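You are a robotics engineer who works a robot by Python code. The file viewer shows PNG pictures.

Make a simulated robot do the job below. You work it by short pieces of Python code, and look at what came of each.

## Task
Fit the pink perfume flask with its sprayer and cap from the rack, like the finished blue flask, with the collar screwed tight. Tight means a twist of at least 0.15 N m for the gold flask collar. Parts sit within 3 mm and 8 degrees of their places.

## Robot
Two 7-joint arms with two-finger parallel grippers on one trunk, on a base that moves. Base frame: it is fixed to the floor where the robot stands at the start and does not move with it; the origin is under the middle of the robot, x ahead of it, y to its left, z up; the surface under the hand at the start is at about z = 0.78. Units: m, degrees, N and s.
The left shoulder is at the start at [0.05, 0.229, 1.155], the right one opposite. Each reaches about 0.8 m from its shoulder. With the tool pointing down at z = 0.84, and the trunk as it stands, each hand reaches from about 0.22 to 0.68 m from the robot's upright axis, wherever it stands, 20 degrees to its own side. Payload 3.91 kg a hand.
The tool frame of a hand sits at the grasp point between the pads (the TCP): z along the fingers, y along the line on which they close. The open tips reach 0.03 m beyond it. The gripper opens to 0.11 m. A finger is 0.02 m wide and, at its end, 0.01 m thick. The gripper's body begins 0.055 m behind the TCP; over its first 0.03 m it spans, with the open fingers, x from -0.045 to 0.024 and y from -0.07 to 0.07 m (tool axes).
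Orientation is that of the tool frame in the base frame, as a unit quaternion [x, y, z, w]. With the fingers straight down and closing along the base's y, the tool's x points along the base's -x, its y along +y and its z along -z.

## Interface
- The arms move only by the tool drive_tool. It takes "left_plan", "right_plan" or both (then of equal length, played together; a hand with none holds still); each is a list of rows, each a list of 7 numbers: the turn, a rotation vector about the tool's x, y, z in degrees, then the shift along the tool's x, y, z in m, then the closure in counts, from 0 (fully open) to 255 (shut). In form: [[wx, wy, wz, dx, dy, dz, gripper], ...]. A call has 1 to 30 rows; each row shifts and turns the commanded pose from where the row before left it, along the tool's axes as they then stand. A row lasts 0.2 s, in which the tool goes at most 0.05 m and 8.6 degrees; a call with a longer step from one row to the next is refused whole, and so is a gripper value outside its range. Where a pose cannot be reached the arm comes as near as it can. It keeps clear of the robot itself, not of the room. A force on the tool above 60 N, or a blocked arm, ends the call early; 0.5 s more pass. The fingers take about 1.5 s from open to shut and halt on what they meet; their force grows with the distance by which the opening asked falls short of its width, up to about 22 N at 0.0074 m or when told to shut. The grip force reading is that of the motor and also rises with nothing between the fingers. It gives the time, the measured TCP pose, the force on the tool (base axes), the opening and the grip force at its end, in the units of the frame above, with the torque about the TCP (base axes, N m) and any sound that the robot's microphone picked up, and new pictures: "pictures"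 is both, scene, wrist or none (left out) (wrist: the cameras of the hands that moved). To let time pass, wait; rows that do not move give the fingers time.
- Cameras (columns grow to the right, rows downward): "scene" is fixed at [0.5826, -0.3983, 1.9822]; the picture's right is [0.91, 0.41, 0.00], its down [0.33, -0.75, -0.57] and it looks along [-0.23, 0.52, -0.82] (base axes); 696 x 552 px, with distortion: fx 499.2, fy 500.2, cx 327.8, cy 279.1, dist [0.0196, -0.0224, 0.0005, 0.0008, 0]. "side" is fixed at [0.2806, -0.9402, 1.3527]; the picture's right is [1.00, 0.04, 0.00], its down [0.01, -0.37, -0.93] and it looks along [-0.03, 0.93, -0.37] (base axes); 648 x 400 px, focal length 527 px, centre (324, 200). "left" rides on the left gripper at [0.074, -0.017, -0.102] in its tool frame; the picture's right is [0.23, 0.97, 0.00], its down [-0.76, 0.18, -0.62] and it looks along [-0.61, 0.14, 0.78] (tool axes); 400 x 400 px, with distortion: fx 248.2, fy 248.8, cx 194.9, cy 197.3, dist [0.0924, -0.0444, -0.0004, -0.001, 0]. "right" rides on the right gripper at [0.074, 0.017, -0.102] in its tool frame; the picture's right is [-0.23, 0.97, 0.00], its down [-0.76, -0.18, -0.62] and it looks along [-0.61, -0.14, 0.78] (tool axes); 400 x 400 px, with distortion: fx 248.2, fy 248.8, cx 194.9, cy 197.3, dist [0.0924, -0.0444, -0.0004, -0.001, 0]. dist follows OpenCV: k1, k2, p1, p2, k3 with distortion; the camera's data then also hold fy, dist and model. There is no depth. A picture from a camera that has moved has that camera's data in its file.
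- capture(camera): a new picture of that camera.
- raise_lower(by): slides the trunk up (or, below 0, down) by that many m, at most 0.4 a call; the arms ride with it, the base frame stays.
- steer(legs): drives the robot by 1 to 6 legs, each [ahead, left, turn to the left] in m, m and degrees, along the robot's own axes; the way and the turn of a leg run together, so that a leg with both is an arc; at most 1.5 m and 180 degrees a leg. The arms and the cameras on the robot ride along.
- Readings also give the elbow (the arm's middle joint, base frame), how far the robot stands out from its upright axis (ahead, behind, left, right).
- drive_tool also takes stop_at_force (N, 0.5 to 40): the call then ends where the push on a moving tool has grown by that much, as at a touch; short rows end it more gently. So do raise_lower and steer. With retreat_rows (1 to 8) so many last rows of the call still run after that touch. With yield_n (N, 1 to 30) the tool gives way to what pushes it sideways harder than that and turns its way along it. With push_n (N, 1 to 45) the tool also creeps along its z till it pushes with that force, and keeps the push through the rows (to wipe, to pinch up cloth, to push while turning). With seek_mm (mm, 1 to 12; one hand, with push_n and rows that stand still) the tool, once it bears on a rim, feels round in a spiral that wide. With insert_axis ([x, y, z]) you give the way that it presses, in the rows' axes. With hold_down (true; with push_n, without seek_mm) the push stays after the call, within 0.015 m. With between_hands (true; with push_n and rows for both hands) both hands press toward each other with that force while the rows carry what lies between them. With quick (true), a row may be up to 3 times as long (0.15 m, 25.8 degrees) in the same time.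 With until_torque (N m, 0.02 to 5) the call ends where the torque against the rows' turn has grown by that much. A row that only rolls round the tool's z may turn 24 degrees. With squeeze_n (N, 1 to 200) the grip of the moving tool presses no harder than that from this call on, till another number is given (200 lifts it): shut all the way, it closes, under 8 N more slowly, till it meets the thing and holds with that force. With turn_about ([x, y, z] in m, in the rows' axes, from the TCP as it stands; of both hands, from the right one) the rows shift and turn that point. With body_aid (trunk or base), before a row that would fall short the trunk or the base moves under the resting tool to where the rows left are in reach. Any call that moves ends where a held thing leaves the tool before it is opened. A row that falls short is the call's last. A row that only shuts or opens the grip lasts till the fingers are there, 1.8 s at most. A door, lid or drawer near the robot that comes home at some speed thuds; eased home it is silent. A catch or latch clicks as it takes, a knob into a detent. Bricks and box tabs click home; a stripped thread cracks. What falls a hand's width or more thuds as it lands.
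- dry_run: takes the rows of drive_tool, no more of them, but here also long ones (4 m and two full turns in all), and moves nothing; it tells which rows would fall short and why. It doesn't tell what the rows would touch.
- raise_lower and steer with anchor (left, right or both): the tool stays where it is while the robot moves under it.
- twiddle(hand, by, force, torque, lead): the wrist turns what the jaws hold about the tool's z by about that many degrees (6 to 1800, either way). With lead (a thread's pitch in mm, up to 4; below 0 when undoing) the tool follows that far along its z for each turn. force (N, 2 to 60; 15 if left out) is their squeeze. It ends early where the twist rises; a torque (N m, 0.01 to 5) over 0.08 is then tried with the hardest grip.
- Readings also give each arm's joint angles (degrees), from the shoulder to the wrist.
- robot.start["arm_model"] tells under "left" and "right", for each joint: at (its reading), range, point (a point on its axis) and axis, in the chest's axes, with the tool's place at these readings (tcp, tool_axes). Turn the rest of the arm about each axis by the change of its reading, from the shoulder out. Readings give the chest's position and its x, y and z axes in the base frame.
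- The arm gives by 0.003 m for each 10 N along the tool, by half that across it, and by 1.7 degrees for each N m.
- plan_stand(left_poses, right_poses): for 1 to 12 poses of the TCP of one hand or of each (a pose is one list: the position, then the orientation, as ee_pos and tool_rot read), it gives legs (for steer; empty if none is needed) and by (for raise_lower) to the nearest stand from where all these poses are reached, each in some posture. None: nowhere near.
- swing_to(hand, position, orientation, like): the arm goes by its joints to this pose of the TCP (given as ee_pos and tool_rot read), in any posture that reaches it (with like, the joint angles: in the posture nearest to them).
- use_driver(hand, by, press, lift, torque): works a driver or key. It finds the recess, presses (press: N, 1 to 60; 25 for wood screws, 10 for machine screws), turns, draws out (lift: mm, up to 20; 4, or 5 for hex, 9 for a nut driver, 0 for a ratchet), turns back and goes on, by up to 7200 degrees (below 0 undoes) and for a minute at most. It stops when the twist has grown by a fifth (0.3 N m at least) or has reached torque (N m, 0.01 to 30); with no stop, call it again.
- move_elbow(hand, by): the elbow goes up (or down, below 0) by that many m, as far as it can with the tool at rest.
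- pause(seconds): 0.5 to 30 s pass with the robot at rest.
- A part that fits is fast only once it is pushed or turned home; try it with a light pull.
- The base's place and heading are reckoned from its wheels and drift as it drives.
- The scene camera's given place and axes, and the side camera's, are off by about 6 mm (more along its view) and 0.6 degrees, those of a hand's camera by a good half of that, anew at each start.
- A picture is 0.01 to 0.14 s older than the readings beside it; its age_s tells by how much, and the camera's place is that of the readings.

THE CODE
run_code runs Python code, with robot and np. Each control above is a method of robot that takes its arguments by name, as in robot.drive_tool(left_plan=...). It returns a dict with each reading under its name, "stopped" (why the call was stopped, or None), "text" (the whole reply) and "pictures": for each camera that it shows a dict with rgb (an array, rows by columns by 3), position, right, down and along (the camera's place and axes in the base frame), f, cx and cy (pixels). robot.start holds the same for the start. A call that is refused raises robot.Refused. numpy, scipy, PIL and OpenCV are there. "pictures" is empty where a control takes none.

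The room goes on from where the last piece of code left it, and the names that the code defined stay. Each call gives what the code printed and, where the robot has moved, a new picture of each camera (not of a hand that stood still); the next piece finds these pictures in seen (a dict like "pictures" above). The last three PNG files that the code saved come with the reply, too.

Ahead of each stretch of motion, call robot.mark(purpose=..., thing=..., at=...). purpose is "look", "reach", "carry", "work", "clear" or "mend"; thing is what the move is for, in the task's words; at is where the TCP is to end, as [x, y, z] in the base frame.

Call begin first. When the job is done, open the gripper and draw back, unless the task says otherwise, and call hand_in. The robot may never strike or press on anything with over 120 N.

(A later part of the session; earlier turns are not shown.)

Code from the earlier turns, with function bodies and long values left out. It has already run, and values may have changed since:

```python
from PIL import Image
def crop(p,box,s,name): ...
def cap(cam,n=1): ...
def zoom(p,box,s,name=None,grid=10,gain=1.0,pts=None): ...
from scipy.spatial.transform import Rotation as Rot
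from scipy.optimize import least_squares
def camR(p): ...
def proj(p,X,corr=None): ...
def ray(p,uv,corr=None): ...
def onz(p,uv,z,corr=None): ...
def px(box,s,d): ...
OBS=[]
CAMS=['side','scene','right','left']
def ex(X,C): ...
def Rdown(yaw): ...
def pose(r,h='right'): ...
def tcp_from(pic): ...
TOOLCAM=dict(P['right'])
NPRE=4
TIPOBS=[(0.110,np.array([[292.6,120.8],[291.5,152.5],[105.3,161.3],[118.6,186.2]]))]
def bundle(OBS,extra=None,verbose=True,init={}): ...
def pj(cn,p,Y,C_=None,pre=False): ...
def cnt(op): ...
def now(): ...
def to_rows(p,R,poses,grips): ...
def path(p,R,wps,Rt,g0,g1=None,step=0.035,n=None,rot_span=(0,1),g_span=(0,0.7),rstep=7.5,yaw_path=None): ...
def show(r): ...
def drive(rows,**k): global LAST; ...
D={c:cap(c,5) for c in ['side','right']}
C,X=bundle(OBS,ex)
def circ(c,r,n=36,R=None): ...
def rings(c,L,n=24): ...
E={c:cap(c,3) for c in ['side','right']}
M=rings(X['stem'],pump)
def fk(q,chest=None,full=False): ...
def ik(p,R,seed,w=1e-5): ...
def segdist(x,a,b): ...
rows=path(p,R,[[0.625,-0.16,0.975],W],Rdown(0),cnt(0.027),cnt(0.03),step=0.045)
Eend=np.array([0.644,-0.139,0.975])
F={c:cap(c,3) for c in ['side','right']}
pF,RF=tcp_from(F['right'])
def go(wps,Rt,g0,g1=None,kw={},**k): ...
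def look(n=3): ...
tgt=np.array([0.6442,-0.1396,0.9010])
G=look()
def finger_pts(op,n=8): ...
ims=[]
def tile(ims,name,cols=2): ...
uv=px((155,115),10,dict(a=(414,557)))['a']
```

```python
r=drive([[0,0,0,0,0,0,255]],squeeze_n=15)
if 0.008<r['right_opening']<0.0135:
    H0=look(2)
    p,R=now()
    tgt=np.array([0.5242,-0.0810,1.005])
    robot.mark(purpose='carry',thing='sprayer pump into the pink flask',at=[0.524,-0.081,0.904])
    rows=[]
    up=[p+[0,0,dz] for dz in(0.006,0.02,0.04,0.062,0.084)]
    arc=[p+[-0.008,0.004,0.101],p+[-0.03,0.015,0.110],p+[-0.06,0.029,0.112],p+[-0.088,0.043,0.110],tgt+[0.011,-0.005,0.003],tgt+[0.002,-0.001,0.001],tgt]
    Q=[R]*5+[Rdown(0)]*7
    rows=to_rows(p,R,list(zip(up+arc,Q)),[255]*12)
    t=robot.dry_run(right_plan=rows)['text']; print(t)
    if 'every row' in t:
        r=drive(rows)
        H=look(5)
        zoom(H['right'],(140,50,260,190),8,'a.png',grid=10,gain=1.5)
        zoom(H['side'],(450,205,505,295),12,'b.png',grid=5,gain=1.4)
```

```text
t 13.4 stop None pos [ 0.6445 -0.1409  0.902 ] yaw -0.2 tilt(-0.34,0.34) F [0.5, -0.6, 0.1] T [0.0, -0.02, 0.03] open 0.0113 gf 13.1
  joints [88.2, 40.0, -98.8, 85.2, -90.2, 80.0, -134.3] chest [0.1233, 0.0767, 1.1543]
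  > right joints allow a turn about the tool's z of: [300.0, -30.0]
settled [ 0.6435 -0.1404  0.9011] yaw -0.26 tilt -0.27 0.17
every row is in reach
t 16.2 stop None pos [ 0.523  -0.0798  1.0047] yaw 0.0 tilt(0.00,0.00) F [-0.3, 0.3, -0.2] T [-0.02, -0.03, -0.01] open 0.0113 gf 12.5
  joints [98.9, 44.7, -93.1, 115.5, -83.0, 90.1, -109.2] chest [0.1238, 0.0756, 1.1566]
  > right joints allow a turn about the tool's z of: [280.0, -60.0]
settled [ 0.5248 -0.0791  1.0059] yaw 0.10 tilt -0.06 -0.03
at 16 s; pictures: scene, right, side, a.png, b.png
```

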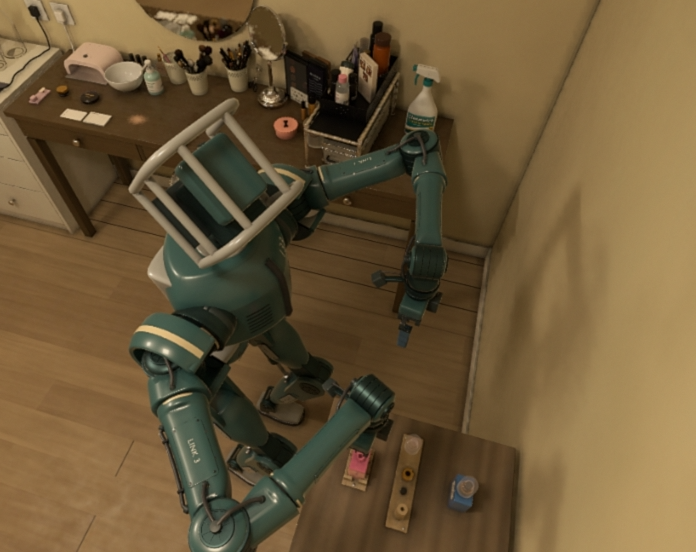

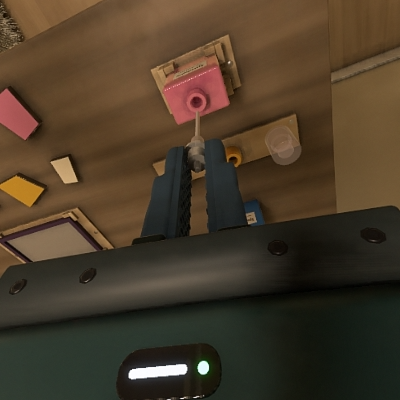

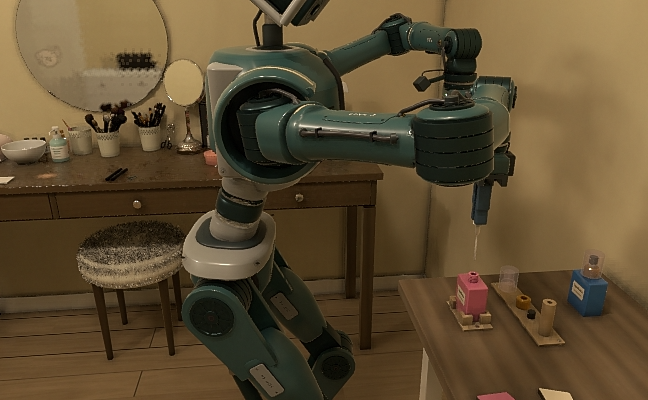

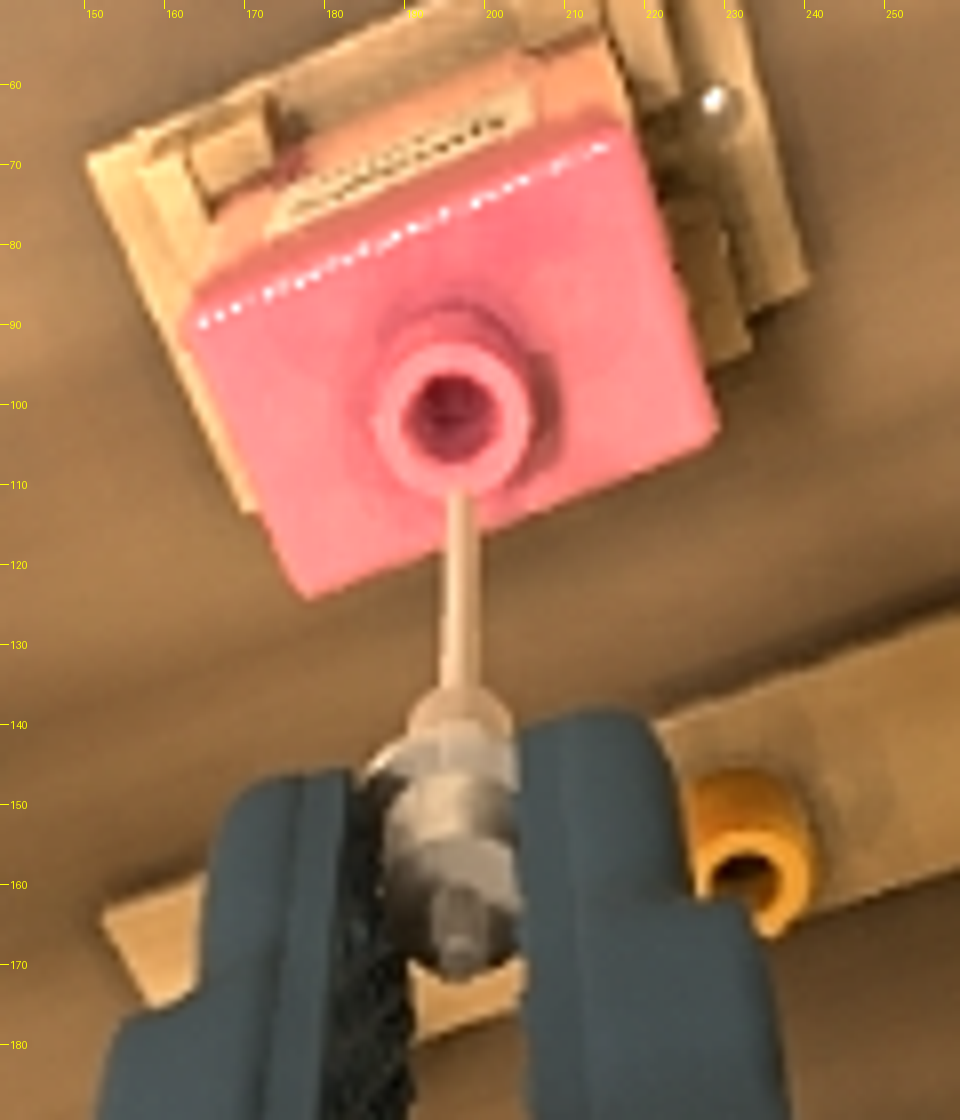

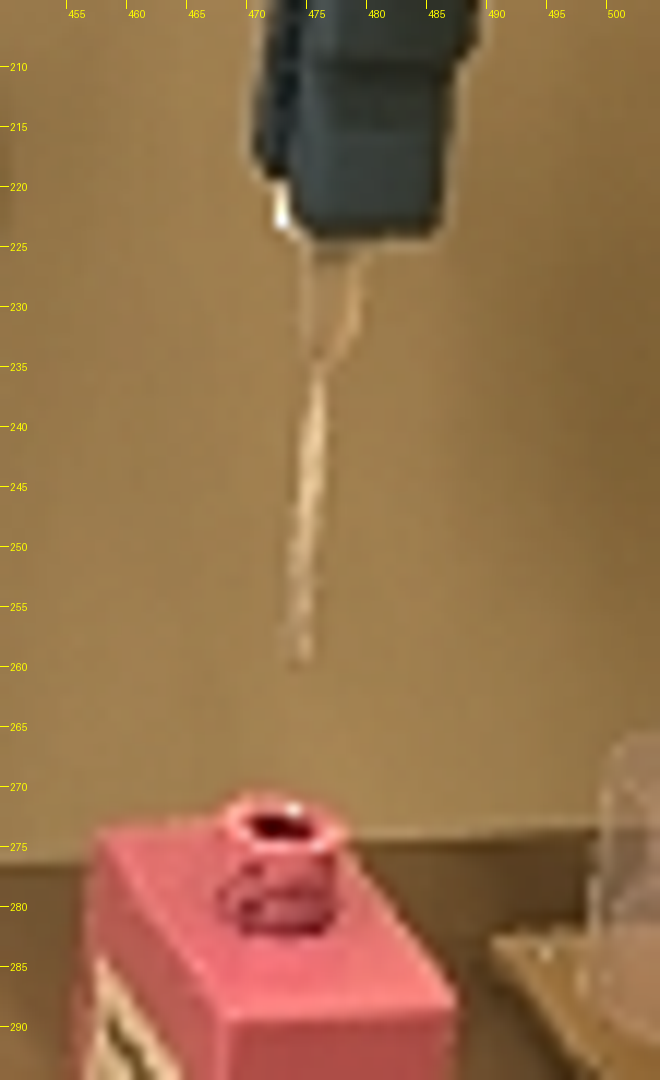

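```python
# refit with a small free error per hand pose
d=px((140,50),8,dict(neck=(453,415),pmm=(180,307),pmp=(630,118),ppp=(722,437),ppm=(305,603),fmm=(86,158),collar=(745,878),rmm=(102,912),tubeH=(462,499),stemH=(459,948)))
OBS.append(('right',H['right'],d,0.4))
OBS.append(('side',H['side'],px((450,205),12,dict(tubeH=(300,665),neck=(283,826))),0.35))
d=px((140,35),6,dict(rmm=(83,355),s2=(233,592),button=(690,326),collar=(1010,231))); d.update(px((155,115),10,dict(stem=(414,557),body=(410,490))))
OBS.append(('right',G['right'],d,0.4))
d=px((160,50),10,dict(rmm=(30,228),rpm=(205,641),s2=(226,552),stem=(364,702),button=(829,183),body=(367,670)))
OBS.append(('right',F['right'],d,0.4))
# side-camera sightings of the fingers: (right picture, tool points, side picture, pixels)
SIDEF=[]
def addside(Q,op,near_bottom_mid,far_bottom_v=None,sig=0.4):
    SIDEF.append((Q['right'],np.array([[0,-(op/2+0.009),0.029]]),Q['side'],np.array([near_bottom_mid]),sig))
def bundle(OBS,extra=None,verbose=True,only=None):
    names=sorted({k for o in OBS for k in o[2]})
    names=[n for n in names if sum(n in o[2] for o in OBS)>=2]
    X0=[]
    for n in names:
        Mx=np.zeros((3,3));b=np.zeros(3)
        for cn,p,d,s in OBS:
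            if n in d:
                c,Dd=ray(p,[d[n]]);Dd=Dd[0];Q=np.eye(3)-np.outer(Dd,Dd);Mx+=Q;b+=Q@c
        X0.append(np.linalg.solve(Mx,b))
    hp=[]
    for o in OBS:
        if o[0]=='right' and id(o[1]) not in [id(h) for h in hp]: hp.append(o[1])
    tc={id(h):tcp_from(h) for h in hp}
    N0=31; N=N0+6*len(hp)
    def unpack(x):
        C={c:x[6*i:6*i+6] for i,c in enumerate(CAMS)}; C['odo']=x[24:27]; C['fing']=x[27:31]
        C['h']={id(h):x[N0+6*i:N0+6*i+6] for i,h in enumerate(hp)}
        return C,{n:x[N+3*i:N+3+3*i] for i,n in enumerate(names)}
    def res(x):
        C,X=unpack(x); r=[]
        Ro=Rot.from_euler('z',C['odo'][2]).as_matrix(); c0=np.array([0.12,0.075,0]); od=lambda Y:(Y-c0)@Ro.T+c0+[C['odo'][0],C['odo'][1],0]
        for i,(cn,p,d,s) in enumerate(OBS):
            ks=[k for k in d if k in X]
            if not ks: continue
            Y=np.array([X[k] for k in ks])
            if i<NPRE or cn in('side','scene'): Y=od(Y)
            if cn=='right':
                e=C['h'][id(p)]; pp=tc[id(p)][0]; Y=(Y-pp-e[:3])@Rot.from_rotvec(e[3:]).as_matrix()+pp
            r.append(((proj(p,Y,C[cn])-np.array([d[k] for k in ks]))/s).ravel())
        for h,T,sp,uv,s in SIDEF:
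            e=C['h'][id(h)]; pp,RR=tc[id(h)]; Y=pp+e[:3]+Rot.from_rotvec(e[3:]).apply(RR.apply(T))
            q=(proj(sp,od(Y),C['side'])-uv)/s; r.append(q[np.isfinite(q)])
        f=C['fing']
        for op,uv in TIPOBS:
            T=np.array([[xx*(0.01+f[0])+f[3],yy*(op/2+f[1]),0.03+f[2]] for yy in(1,-1) for xx in(1,-1)])
            e=(proj(TOOLCAM,T,C['right'])-uv)/0.5; r.append(e[np.isfinite(e)])
        r.append(f/np.array([.001,.0007,.001,.0002]))
        r.append(C['odo']/np.array([.004,.004,.005]))
        for e in C['h'].values(): r.append(e/np.array([.0008,.0008,.0006,.002,.002,.002]))
        for c in CAMS:
            g=1 if c in('side','scene') else 0.55
            r.append(C[c]/(g*np.array([.004,.004,.007,.007,.007,.007])))
        if extra: r.append(np.array(extra(X,C)))
        return np.concatenate(r)
    sol=least_squares(res,np.r_[np.zeros(N),np.ravel(X0)],loss='soft_l1',x_scale=0.001,max_nfev=40)
    C,X=unpack(sol.x)
    cov=np.linalg.inv(sol.jac.T@sol.jac); sd=np.sqrt(np.diag(cov))
    if verbose:
        for i,n in enumerate(names):
            if only is None or n in only: print(n,X[n].round(4),(sd[N+3*i:N+3+3*i]*1000).round(1))
        for c in ('side','right'): print(c,(C[c][:3]*1000).round(1),np.degrees(C[c][3:]).round(2))
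        print('odo',C['odo'].round(4),'fing',C['fing'].round(4))
        for h in hp: e=C['h'][id(h)]; print('hand',tc[id(h)][0].round(3),(e[:3]*1000).round(1),np.degrees(e[3:]).round(2))
        for i,(cn,p,d,s) in enumerate(OBS):
            ks=[k for k in d if k in X]
            if not ks: continue
            e=np.array([pj(cn,p,X[k],C,pre=i<NPRE)[0]-d[k] for k in ks])
            print(cn,'rms',np.sqrt((e**2).mean()).round(2),{k:tuple(v.round(1).tolist()) for k,v in zip(ks,e) if np.abs(v).max()>0.6},end=' | ')
        print()
    return C,X
def pj(cn,p,Y,C_=None,pre=False):
    C_=C_ or C; Y=np.atleast_2d(Y)
    if pre or cn in('side','scene'):
        c0=np.array([0.12,0.075,0]); Y=Rot.from_euler('z',C_['odo'][2]).apply(Y-c0)+c0+[C_['odo'][0],C_['odo'][1],0]
    if cn=='right' and id(p) in C_.get('h',{}):
        e=C_['h'][id(p)]; pp=tcp_from(p)[0]; Y=(Y-pp-e[:3])@Rot.from_rotvec(e[3:]).as_matrix()+pp
    return proj(p,Y,C_[cn])
def true_pose(Q):
    p,R=tcp_from(Q['right']); e=C['h'].get(id(Q['right']),np.zeros(6)); return p+e[:3],Rot.from_rotvec(e[3:])*R
# near finger: middle of the silhouette's bottom; far finger: bottom edge row only
def addside(Q,op,u_mid,v_near,v_far):
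    SIDEF.append((Q['right'],np.array([[0,-(op/2+0.0045),0.024],[0,-(op/2+0.0095),0.029],[0,op/2+0.0006,0.03]]),Q['side'],np.array([[u_mid,np.nan],[np.nan,v_near],[np.nan,v_far]]),0.5))
def edges(pic,row=None,col=None,rng=None):
    g=pic['rgb'].astype(float).mean(2)
    return (g[row,rng[0]:rng[1]] if row is not None else g[rng[0]:rng[1],col]).round(0)
addside(D,0.0361,558.5,278.4,264.4); addside(G,0.024,555.6,297.4,286.4); addside(F,0.03,562.9,259.4,248.4); addside(H,0.0113,479.9,224.4,np.nan)
C,X=bundle(OBS,ex)
pH,RH=true_pose(H)
print('tube in tool',RH.inv().apply(X['tubeH']-pH).round(4),'neck-tube',(X['neck']-X['tubeH']).round(4),'neck in tool',RH.inv().apply(X['neck']-pH).round(4))
print('stem',onz(TOOLCAM,[OBS[-4][2]['stemH']],0.0145,C['right']).round(4))
```

```text
body [ 0.6436 -0.1398  0.8792] [0.8 0.6 0.9]
button [ 0.6361 -0.0908  0.7996] [0.9 0.8 1.5]
cap [0.6211 0.0106 0.8296] [1.1 1.2 1.5]
collar [ 0.6327 -0.0537  0.805 ] [0.9 0.9 1.3]
fmm [ 0.5037 -0.1315  0.7852] [0.8 0.8 1.2]
fmp [ 0.49   -0.0379  0.7852] [1.  1.1 1.3]
fpm [ 0.5581 -0.1235  0.7853] [0.9 1.  1.3]
fs [ 0.5294 -0.1224  0.7859] [1.  1.  1.6]
neck [ 0.5239 -0.0808  0.8713] [0.8 0.7 1. ]
pmm [ 0.5097 -0.1112  0.856 ] [0.8 0.7 1. ]
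pmp [ 0.5022 -0.055   0.8561] [0.8 0.8 1. ]
ppm [ 0.5472 -0.106   0.8561] [0.8 0.7 1. ]
ppp [ 0.539  -0.0496  0.8561] [0.8 0.8 1.1]
rmm [ 0.6244 -0.1722  0.7849] [0.9 0.8 1.1]
rmp [0.5952 0.0351 0.785 ] [1.  1.2 1.1]
rpm [ 0.671  -0.1657  0.7852] [0.9 0.8 1.1]
rpp [0.6418 0.0415 0.785 ] [1.1 1.3 1.2]
s1 [0.603  0.0283 0.7868] [1.1 1.3 1.7]
s2 [ 0.6612 -0.1606  0.7869] [0.9 0.8 1.3]
stem [ 0.6432 -0.1397  0.8872] [0.8 0.6 1. ]
tubeH [ 0.5242 -0.0797  0.8983] [0.8 0.7 1. ]
side [-0.3  0.4  1.1] [-0.1   0.02  0.24]
right [-0.7  0.9 -1.9] [-0.06 -0.31 -0.1 ]
odo [-0.0013 -0.0016  0.0013] fing [-0.0001  0.0009 -0.      0.    ]
hand [ 0.405 -0.278  1.158] [ 0.  -0.3 -0. ] [-0.05  0.   -0.02]
hand [ 0.531 -0.2    1.158] [ 0.6  0.  -0. ] [-0.01 -0.05 -0.04]
hand [ 0.64  -0.141  0.942] [-0.3 -0.6  0.2] [0.01 0.02 0.02]
hand [ 0.525 -0.079  1.006] [-0.9 -0.6 -0.2] [-0.03  0.01 -0.02]
hand [ 0.644 -0.14   0.901] [0.9 1.1 0.2] [ 0.01 -0.02  0.02]
hand [ 0.644 -0.139  0.975] [-0.2  0.2 -0.1] [0.03 0.04 0.  ]
side rms 0.33 {'ppm': (0.9, -0.1), 'fmm': (1.0, 0.0)} | scene rms 0.25 {'s1': (0.3, -0.6)} | right rms 0.3 {'cap': (0.1, 0.8)} | left rms 0.29 {'rmp': (0.0, 0.7)} | right rms 0.14 {} | right rms 0.23 {} | side rms 0.02 {} | right rms 0.18 {} | side rms 0.11 {} | right rms 0.25 {} | right rms 0.21 {} | 
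tube in tool [-0.0004  0.0002  0.1075] neck-tube [-0.0003 -0.0011 -0.0269] neck in tool [-1.000e-04 -9.000e-04  1.345e-01]
stem [[0.0021 0.0003 0.0145]]
at 16 s; pictures: none, as the robot has not moved
```

```python
robot.mark(purpose='carry',thing='sprayer pump into the pink flask',at=[0.5248,-0.0805,0.905])
rows=[[0,0,0,-0.0004,-0.0006,0.010,255],[0,0,0,-0.0002,-0.0005,0.016,255],[0,0,0,0,0,0.018,255],[0,0,0,0,0,0.018,255],[0,0,0,0,0,0.014,255]]
print(robot.dry_run(right_plan=rows)['text'])
r=drive(rows,stop_at_force=3)
I=look(4)
zoom(I['right'],(150,90,250,190),10,'a.png',grid=10,gain=1.5)
zoom(I['side'],(455,245,495,295),20,'b.png',grid=5,gain=1.4)
```

```text
every row is in reach
t 19.8 stop None pos [ 0.5244 -0.0806  0.9297] yaw 0.0 tilt(0.00,0.00) F [0.0, -0.4, -1.0] T [0.04, 0.03, -0.04] open 0.0113 gf 12.9
  joints [92.0, 44.5, -99.1, 115.4, -92.0, 82.5, -109.0] chest [0.1237, 0.0756, 1.1551]
  > right joints allow a turn about the tool's z of: [280.0, -60.0]
settled [ 0.5247 -0.0809  0.9293] yaw 0.10 tilt 0.00 -0.03
at 20 s; pictures: scene, right, side, a.png, b.png
```

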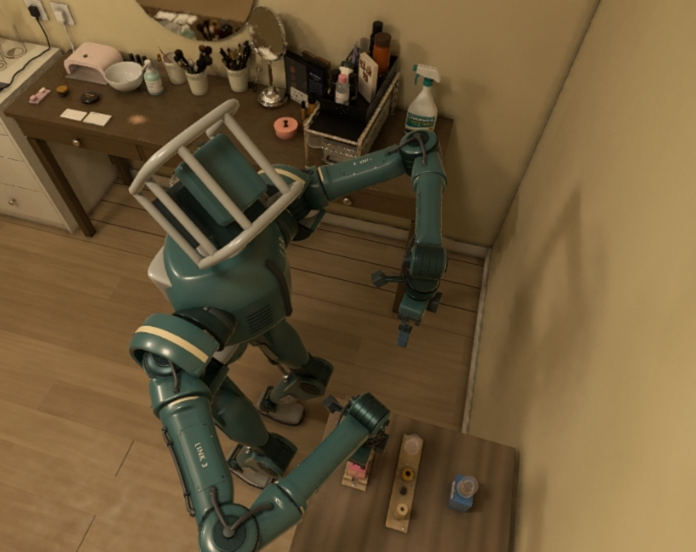

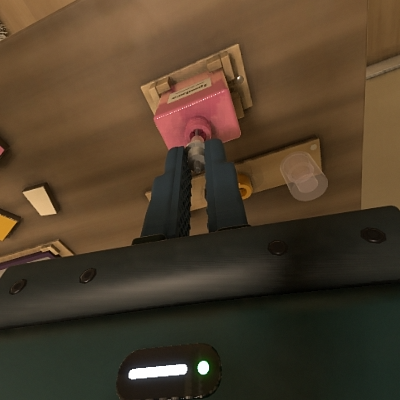

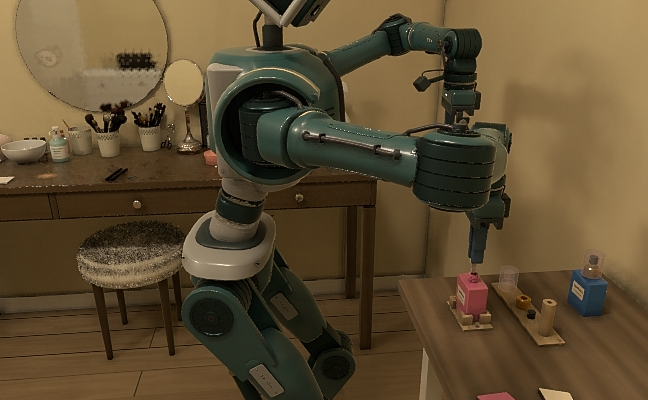

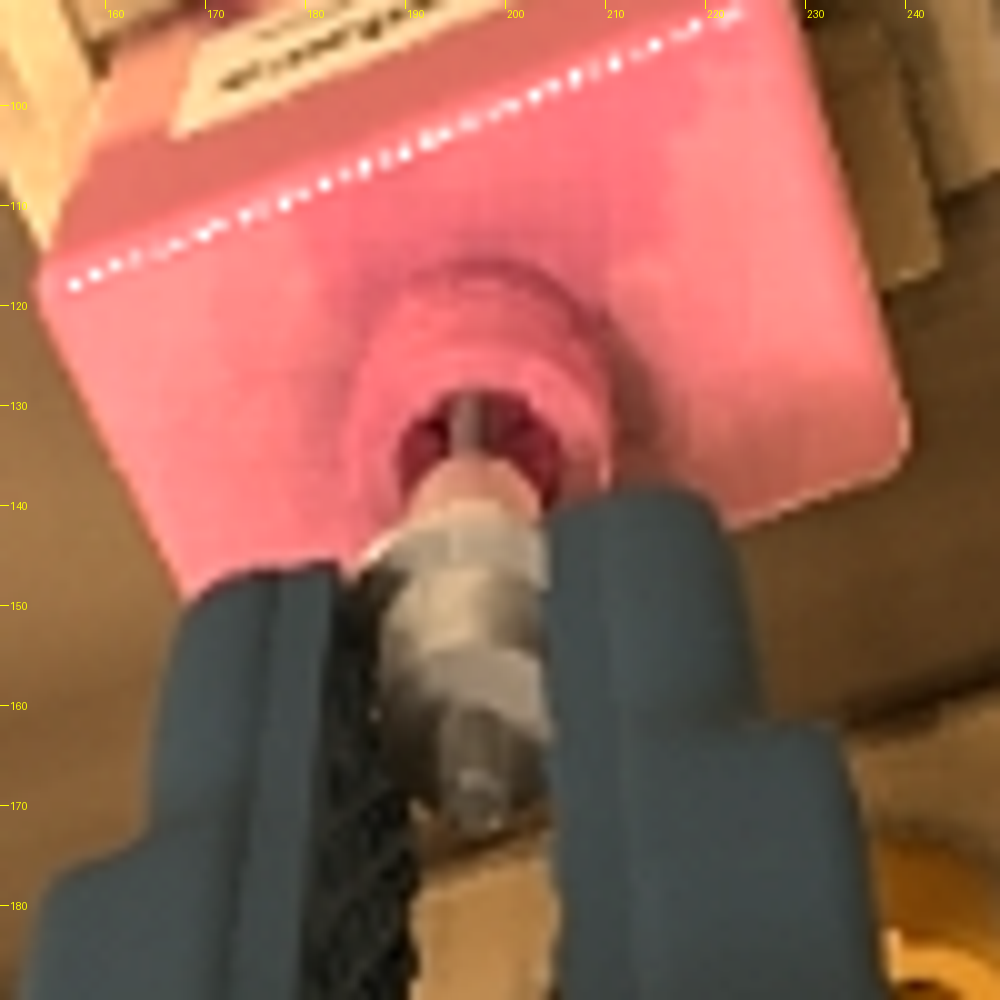

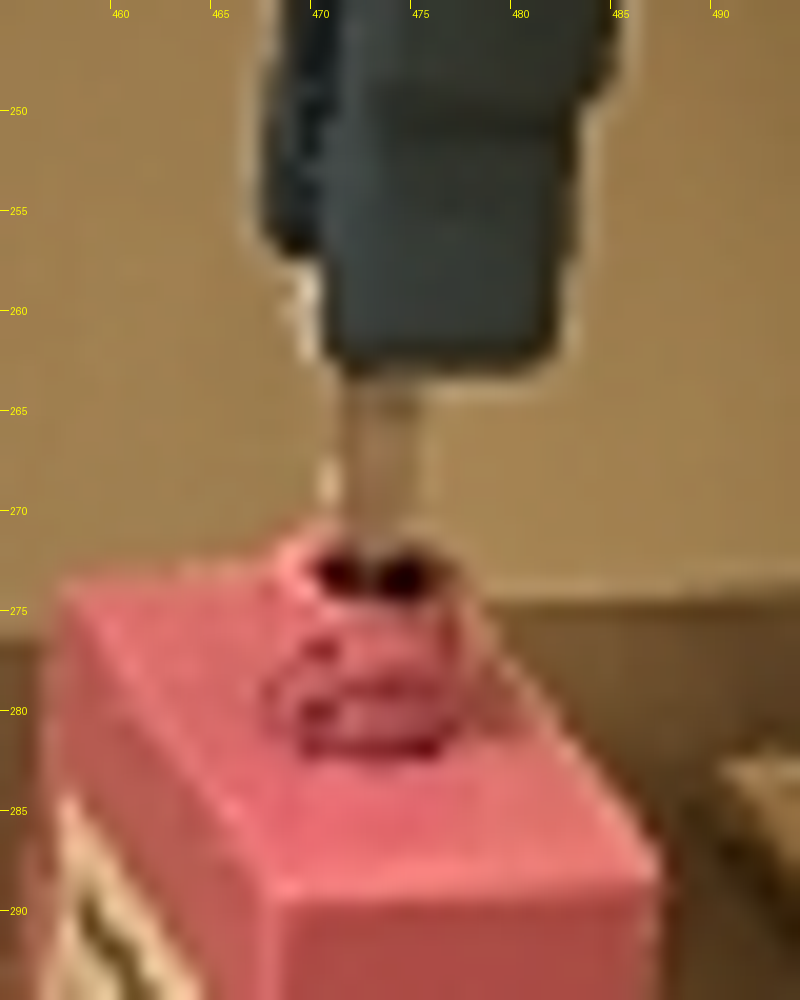

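```python
rows=[[0,0,0,0,0.0001,0.005,255]]+[[0,0,0,0,0,0.005,255]]*3+[[0,0,0,0,0,0.002,255]]*4
r=drive(rows,stop_at_force=3)
J=look(4)
zoom(J['right'],(150,100,250,200),10,'a.png',grid=10,gain=1.5)
zoom(J['side'],(455,245,495,295),20,'b.png',grid=5,gain=1.4)
```

```text
t 21.8 stop stopped in row 8 (right hand): the force on the tool changed by as much as was asked; the commanded pose now lies on the row's line, as far along as the tool got pos [ 0.5257 -0.0809  0.9055] yaw 0.0 tilt(0.00,-0.11) F [-0.1, -0.5, 0.2] T [0.02, 0.0, 0.01] open 0.0113 gf 13.0
  joints [89.2, 44.0, -100.5, 114.6, -95.2, 80.2, -108.8] chest [0.1237, 0.0756, 1.155]
  > right joints allow a turn about the tool's z of: [280.0, -60.0]
  > stopped in row 8 (right hand): the force on the tool changed by as much as was asked; the commanded pose now lies on the row's line, as far along as the tool got
settled [ 0.524  -0.0807  0.9058] yaw 0.09 tilt -0.01 -0.01
at 22 s; pictures: scene, right, side, a.png, b.png
```

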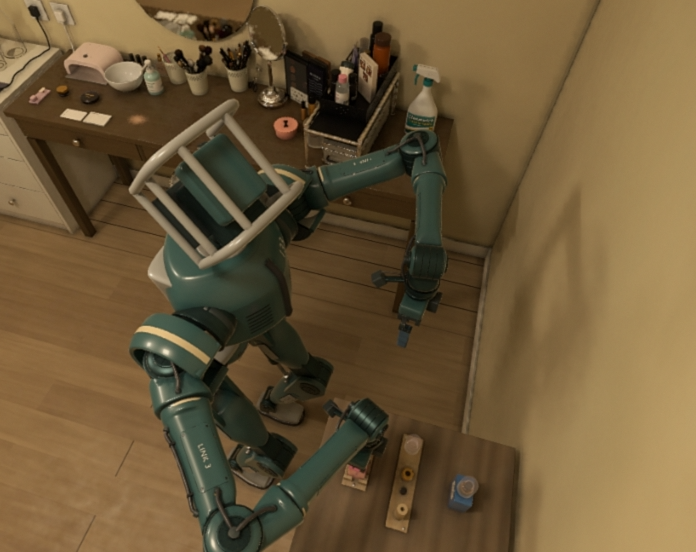

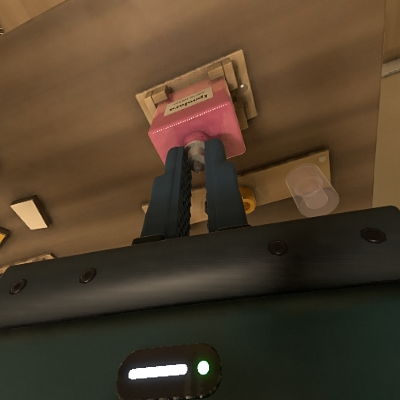

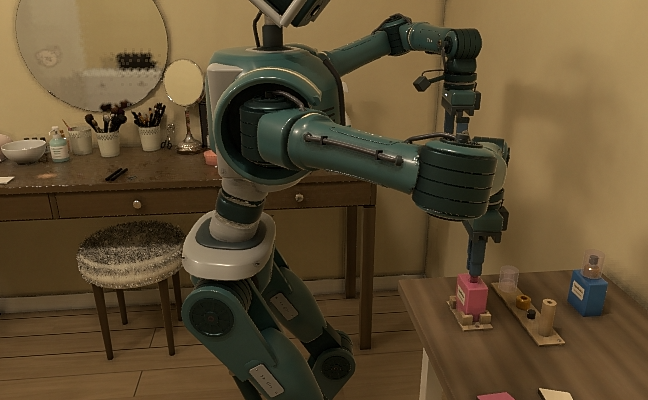

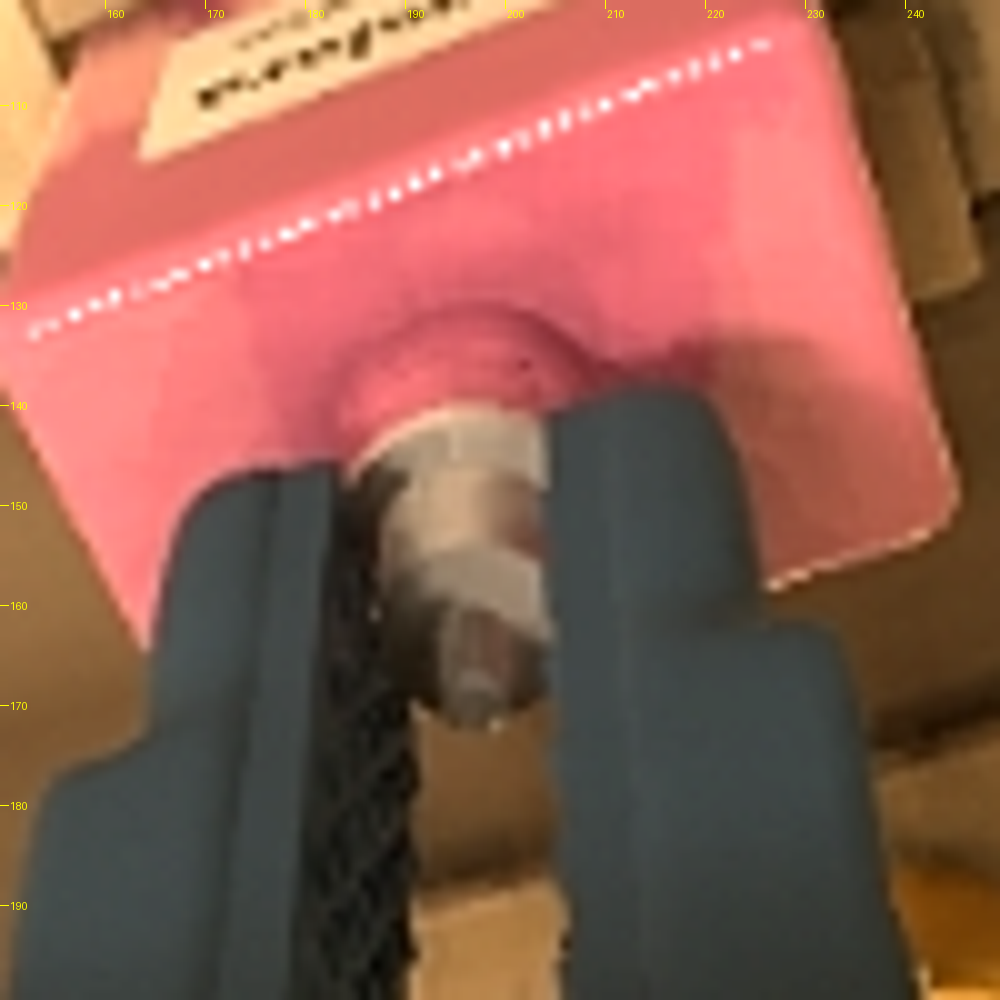

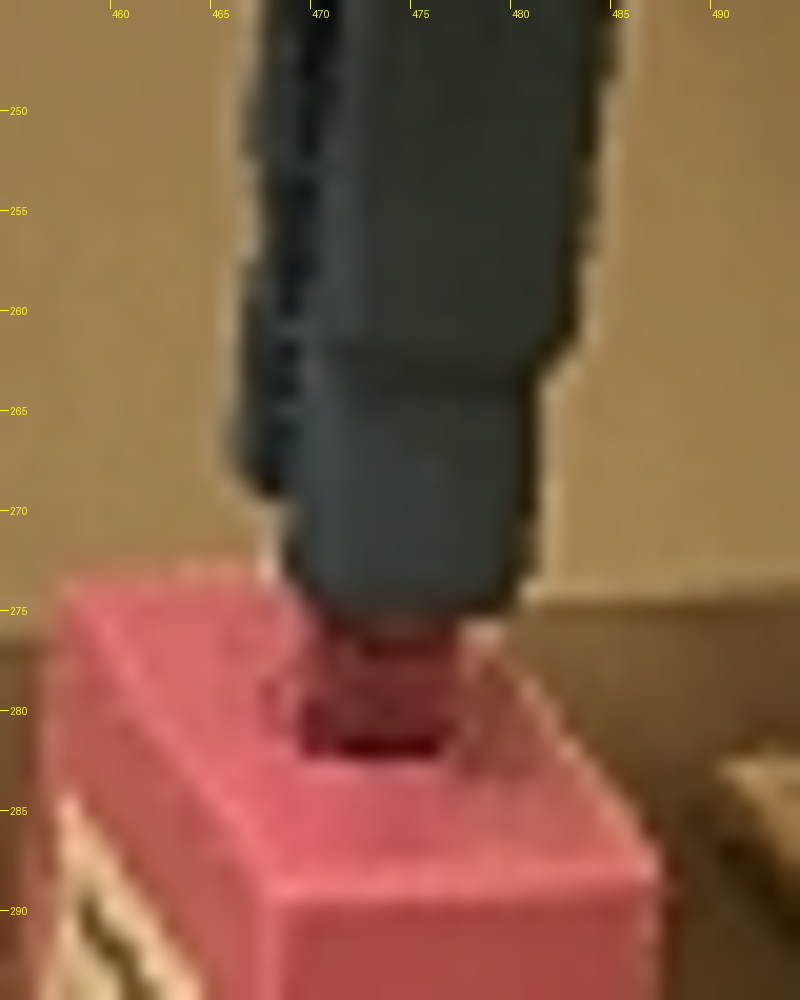

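```python
p,R=now()
robot.mark(purpose='clear',thing='sprayer pump',at=(p+[0,0,0.035]).round(4).tolist())
r=drive([[0,0,0,0,0,0,cnt(0.022)],[0,0,0,0,0,-0.006,cnt(0.028)],[0,0,0,0,0,-0.014,cnt(0.033)],[0,0,0,0,0,-0.016,cnt(0.033)]])
K0=look(3)
tgt=np.array([0.6327,-0.0537,0.846])
robot.mark(purpose='reach',thing='gold collar',at=[0.6327,-0.0537,0.820])
r=go([[0.555,-0.073,0.945],[0.605,-0.060,0.925],[0.629,-0.055,0.88],tgt],Rdown(8),cnt(0.033),step=0.03,rot_span=(0,0.7))
K=look(4)
zoom(K0['right'],(150,85,250,185),8,'c.png',grid=10,gain=1.4)
zoom(K['right'],(100,70,320,200),5,'a.png',grid=10,gain=1.4)
zoom(K['side'],(455,250,555,330),12,'b.png',grid=5,gain=1.4)
```

```text
t 23.3 stop None pos [ 0.5256 -0.0808  0.9406] yaw 0.0 tilt(0.00,0.00) F [0.2, 0.0, -0.3] T [0.0, -0.02, 0.0] open 0.0329 gf 0.0
  joints [92.5, 44.4, -97.7, 115.4, -90.9, 83.9, -109.0] chest [0.1237, 0.0756, 1.1551]
  > right joints allow a turn about the tool's z of: [280.0, -60.0]
settled [ 0.5252 -0.0801  0.9407] yaw 0.02 tilt -0.04 0.01
t 25.5 stop None pos [ 0.6356 -0.0532  0.8447] yaw 7.9 tilt(0.25,-0.33) F [-0.7, -0.6, 0.1] T [0.01, -0.01, -0.03] open 0.0329 gf 0.0
  joints [81.9, 28.1, -99.8, 82.3, -95.7, 75.7, -132.2] chest [0.1237, 0.0755, 1.1551]
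  > right joints allow a turn about the tool's z of: [300.0, -40.0]
settled [ 0.6344 -0.0538  0.846 ] yaw 7.98 tilt 0.20 -0.29
at 26 s; pictures: scene, right, side, c.png, a.png, b.png
```

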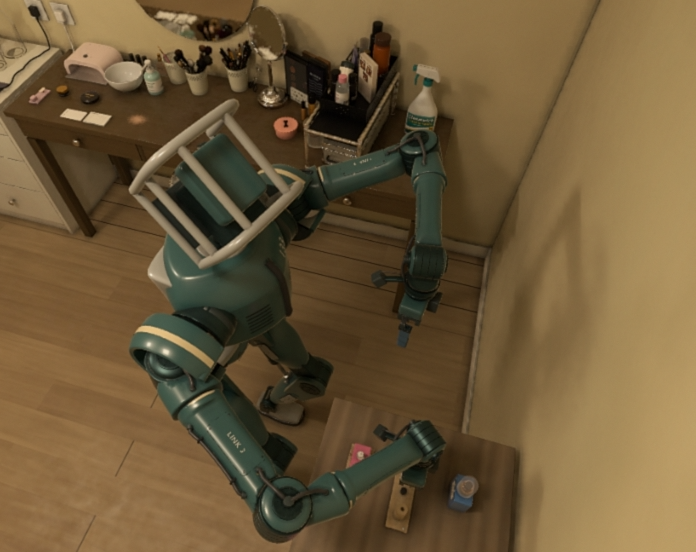

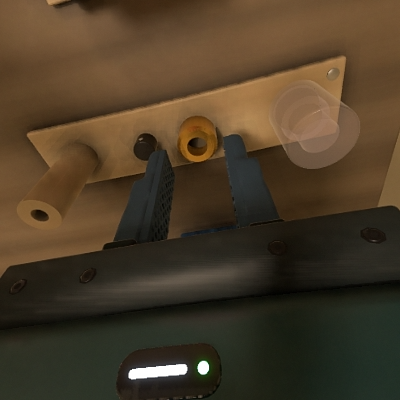

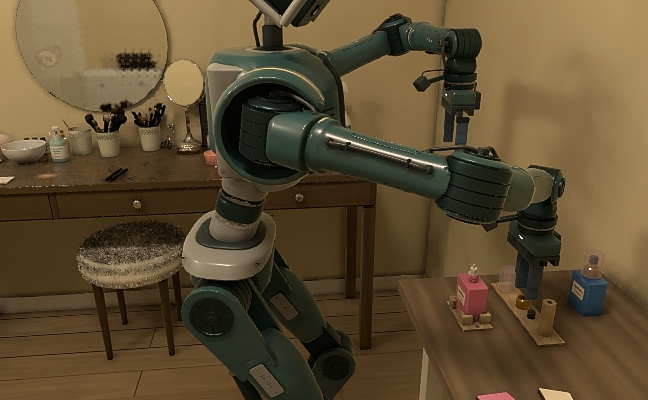

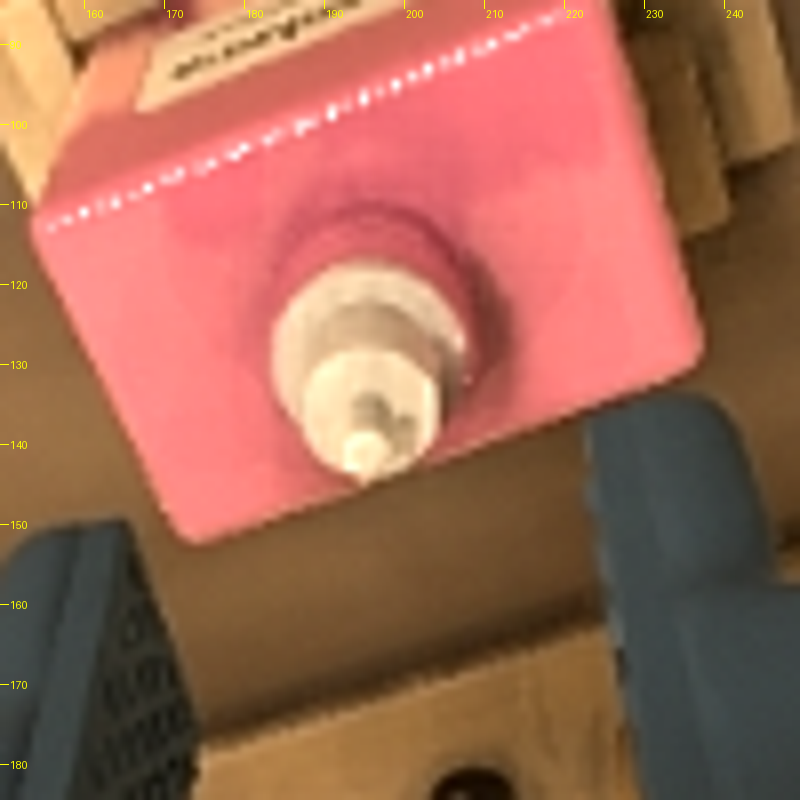

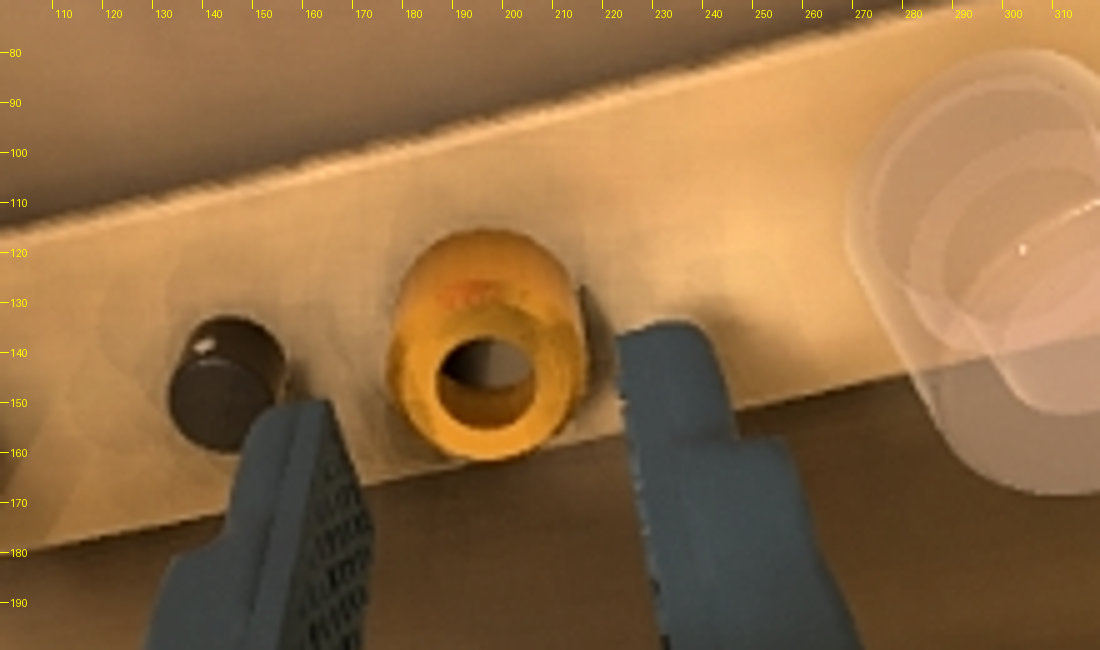

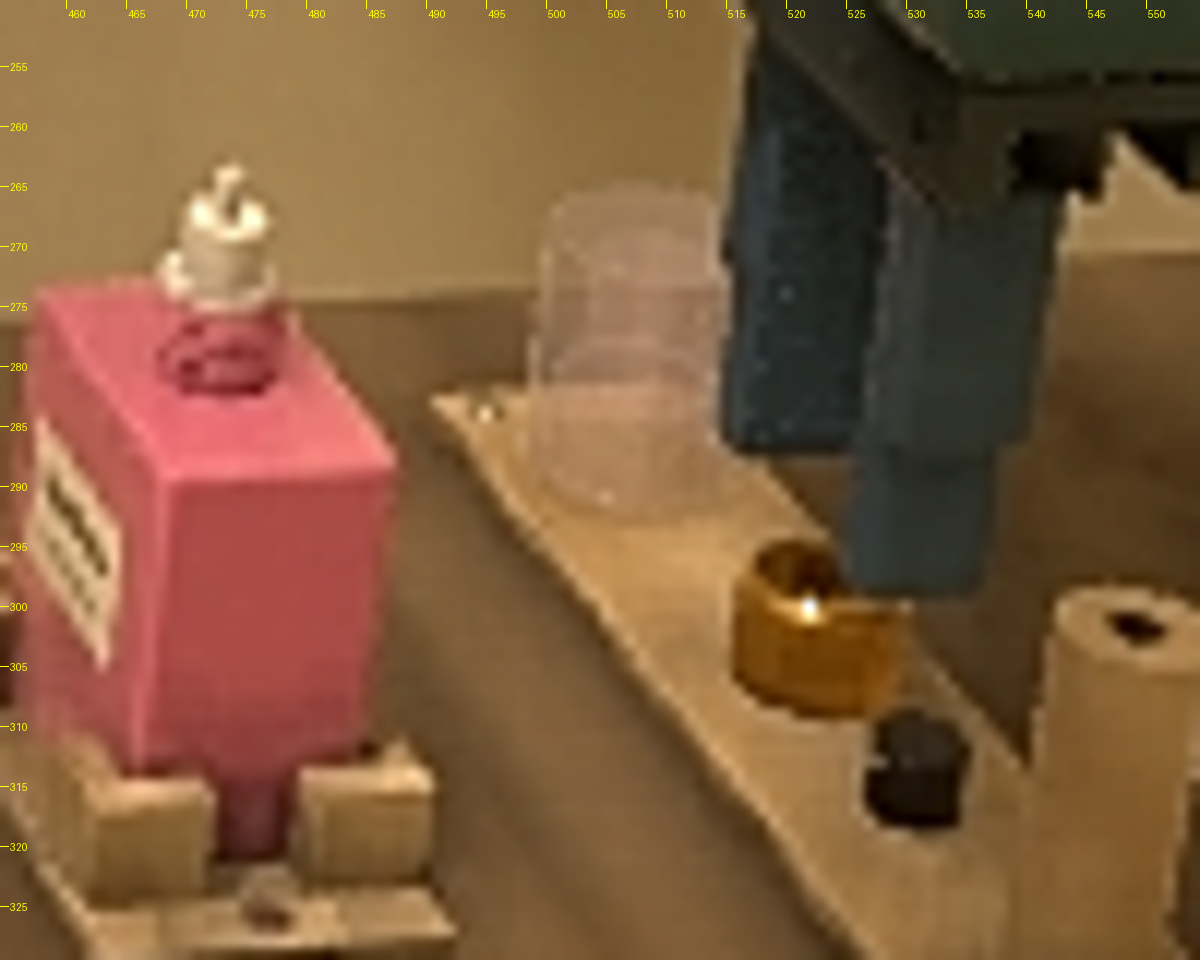

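```python
OBS.append(('right',K['right'],px((100,70),5,dict(collar=(487,384),button=(225,406))),0.4))
OBS.append(('right',K0['right'],px((150,85),8,dict(stem2=(367,455),body2=(371,412),pmm=(27,228),ppm=(185,550),ppp=(710,362))),0.4))
OBS.append(('side',K['side'],px((455,250),12,dict(stem2=(230,177),body2=(228,215))),0.4))
addside(K,0.0329,530.6,299.3,287.4)
ims=[zoom(K['right'],(15,115,55,155),12,None,grid=5,gain=1.6),zoom(K['right'],(315,45,355,85),12,None,grid=5,gain=1.6),zoom(K['right'],(15,190,65,235),10,None,grid=5,gain=1.6),zoom(K['right'],(125,125,165,165),12,None,grid=5,gain=2.0)]
tile(ims,'a.png')
zoom(K['right'],(265,70,370,175),9,'b.png',grid=10,gain=1.6)
```

```text
at 26 s; pictures: a.png, b.png
```

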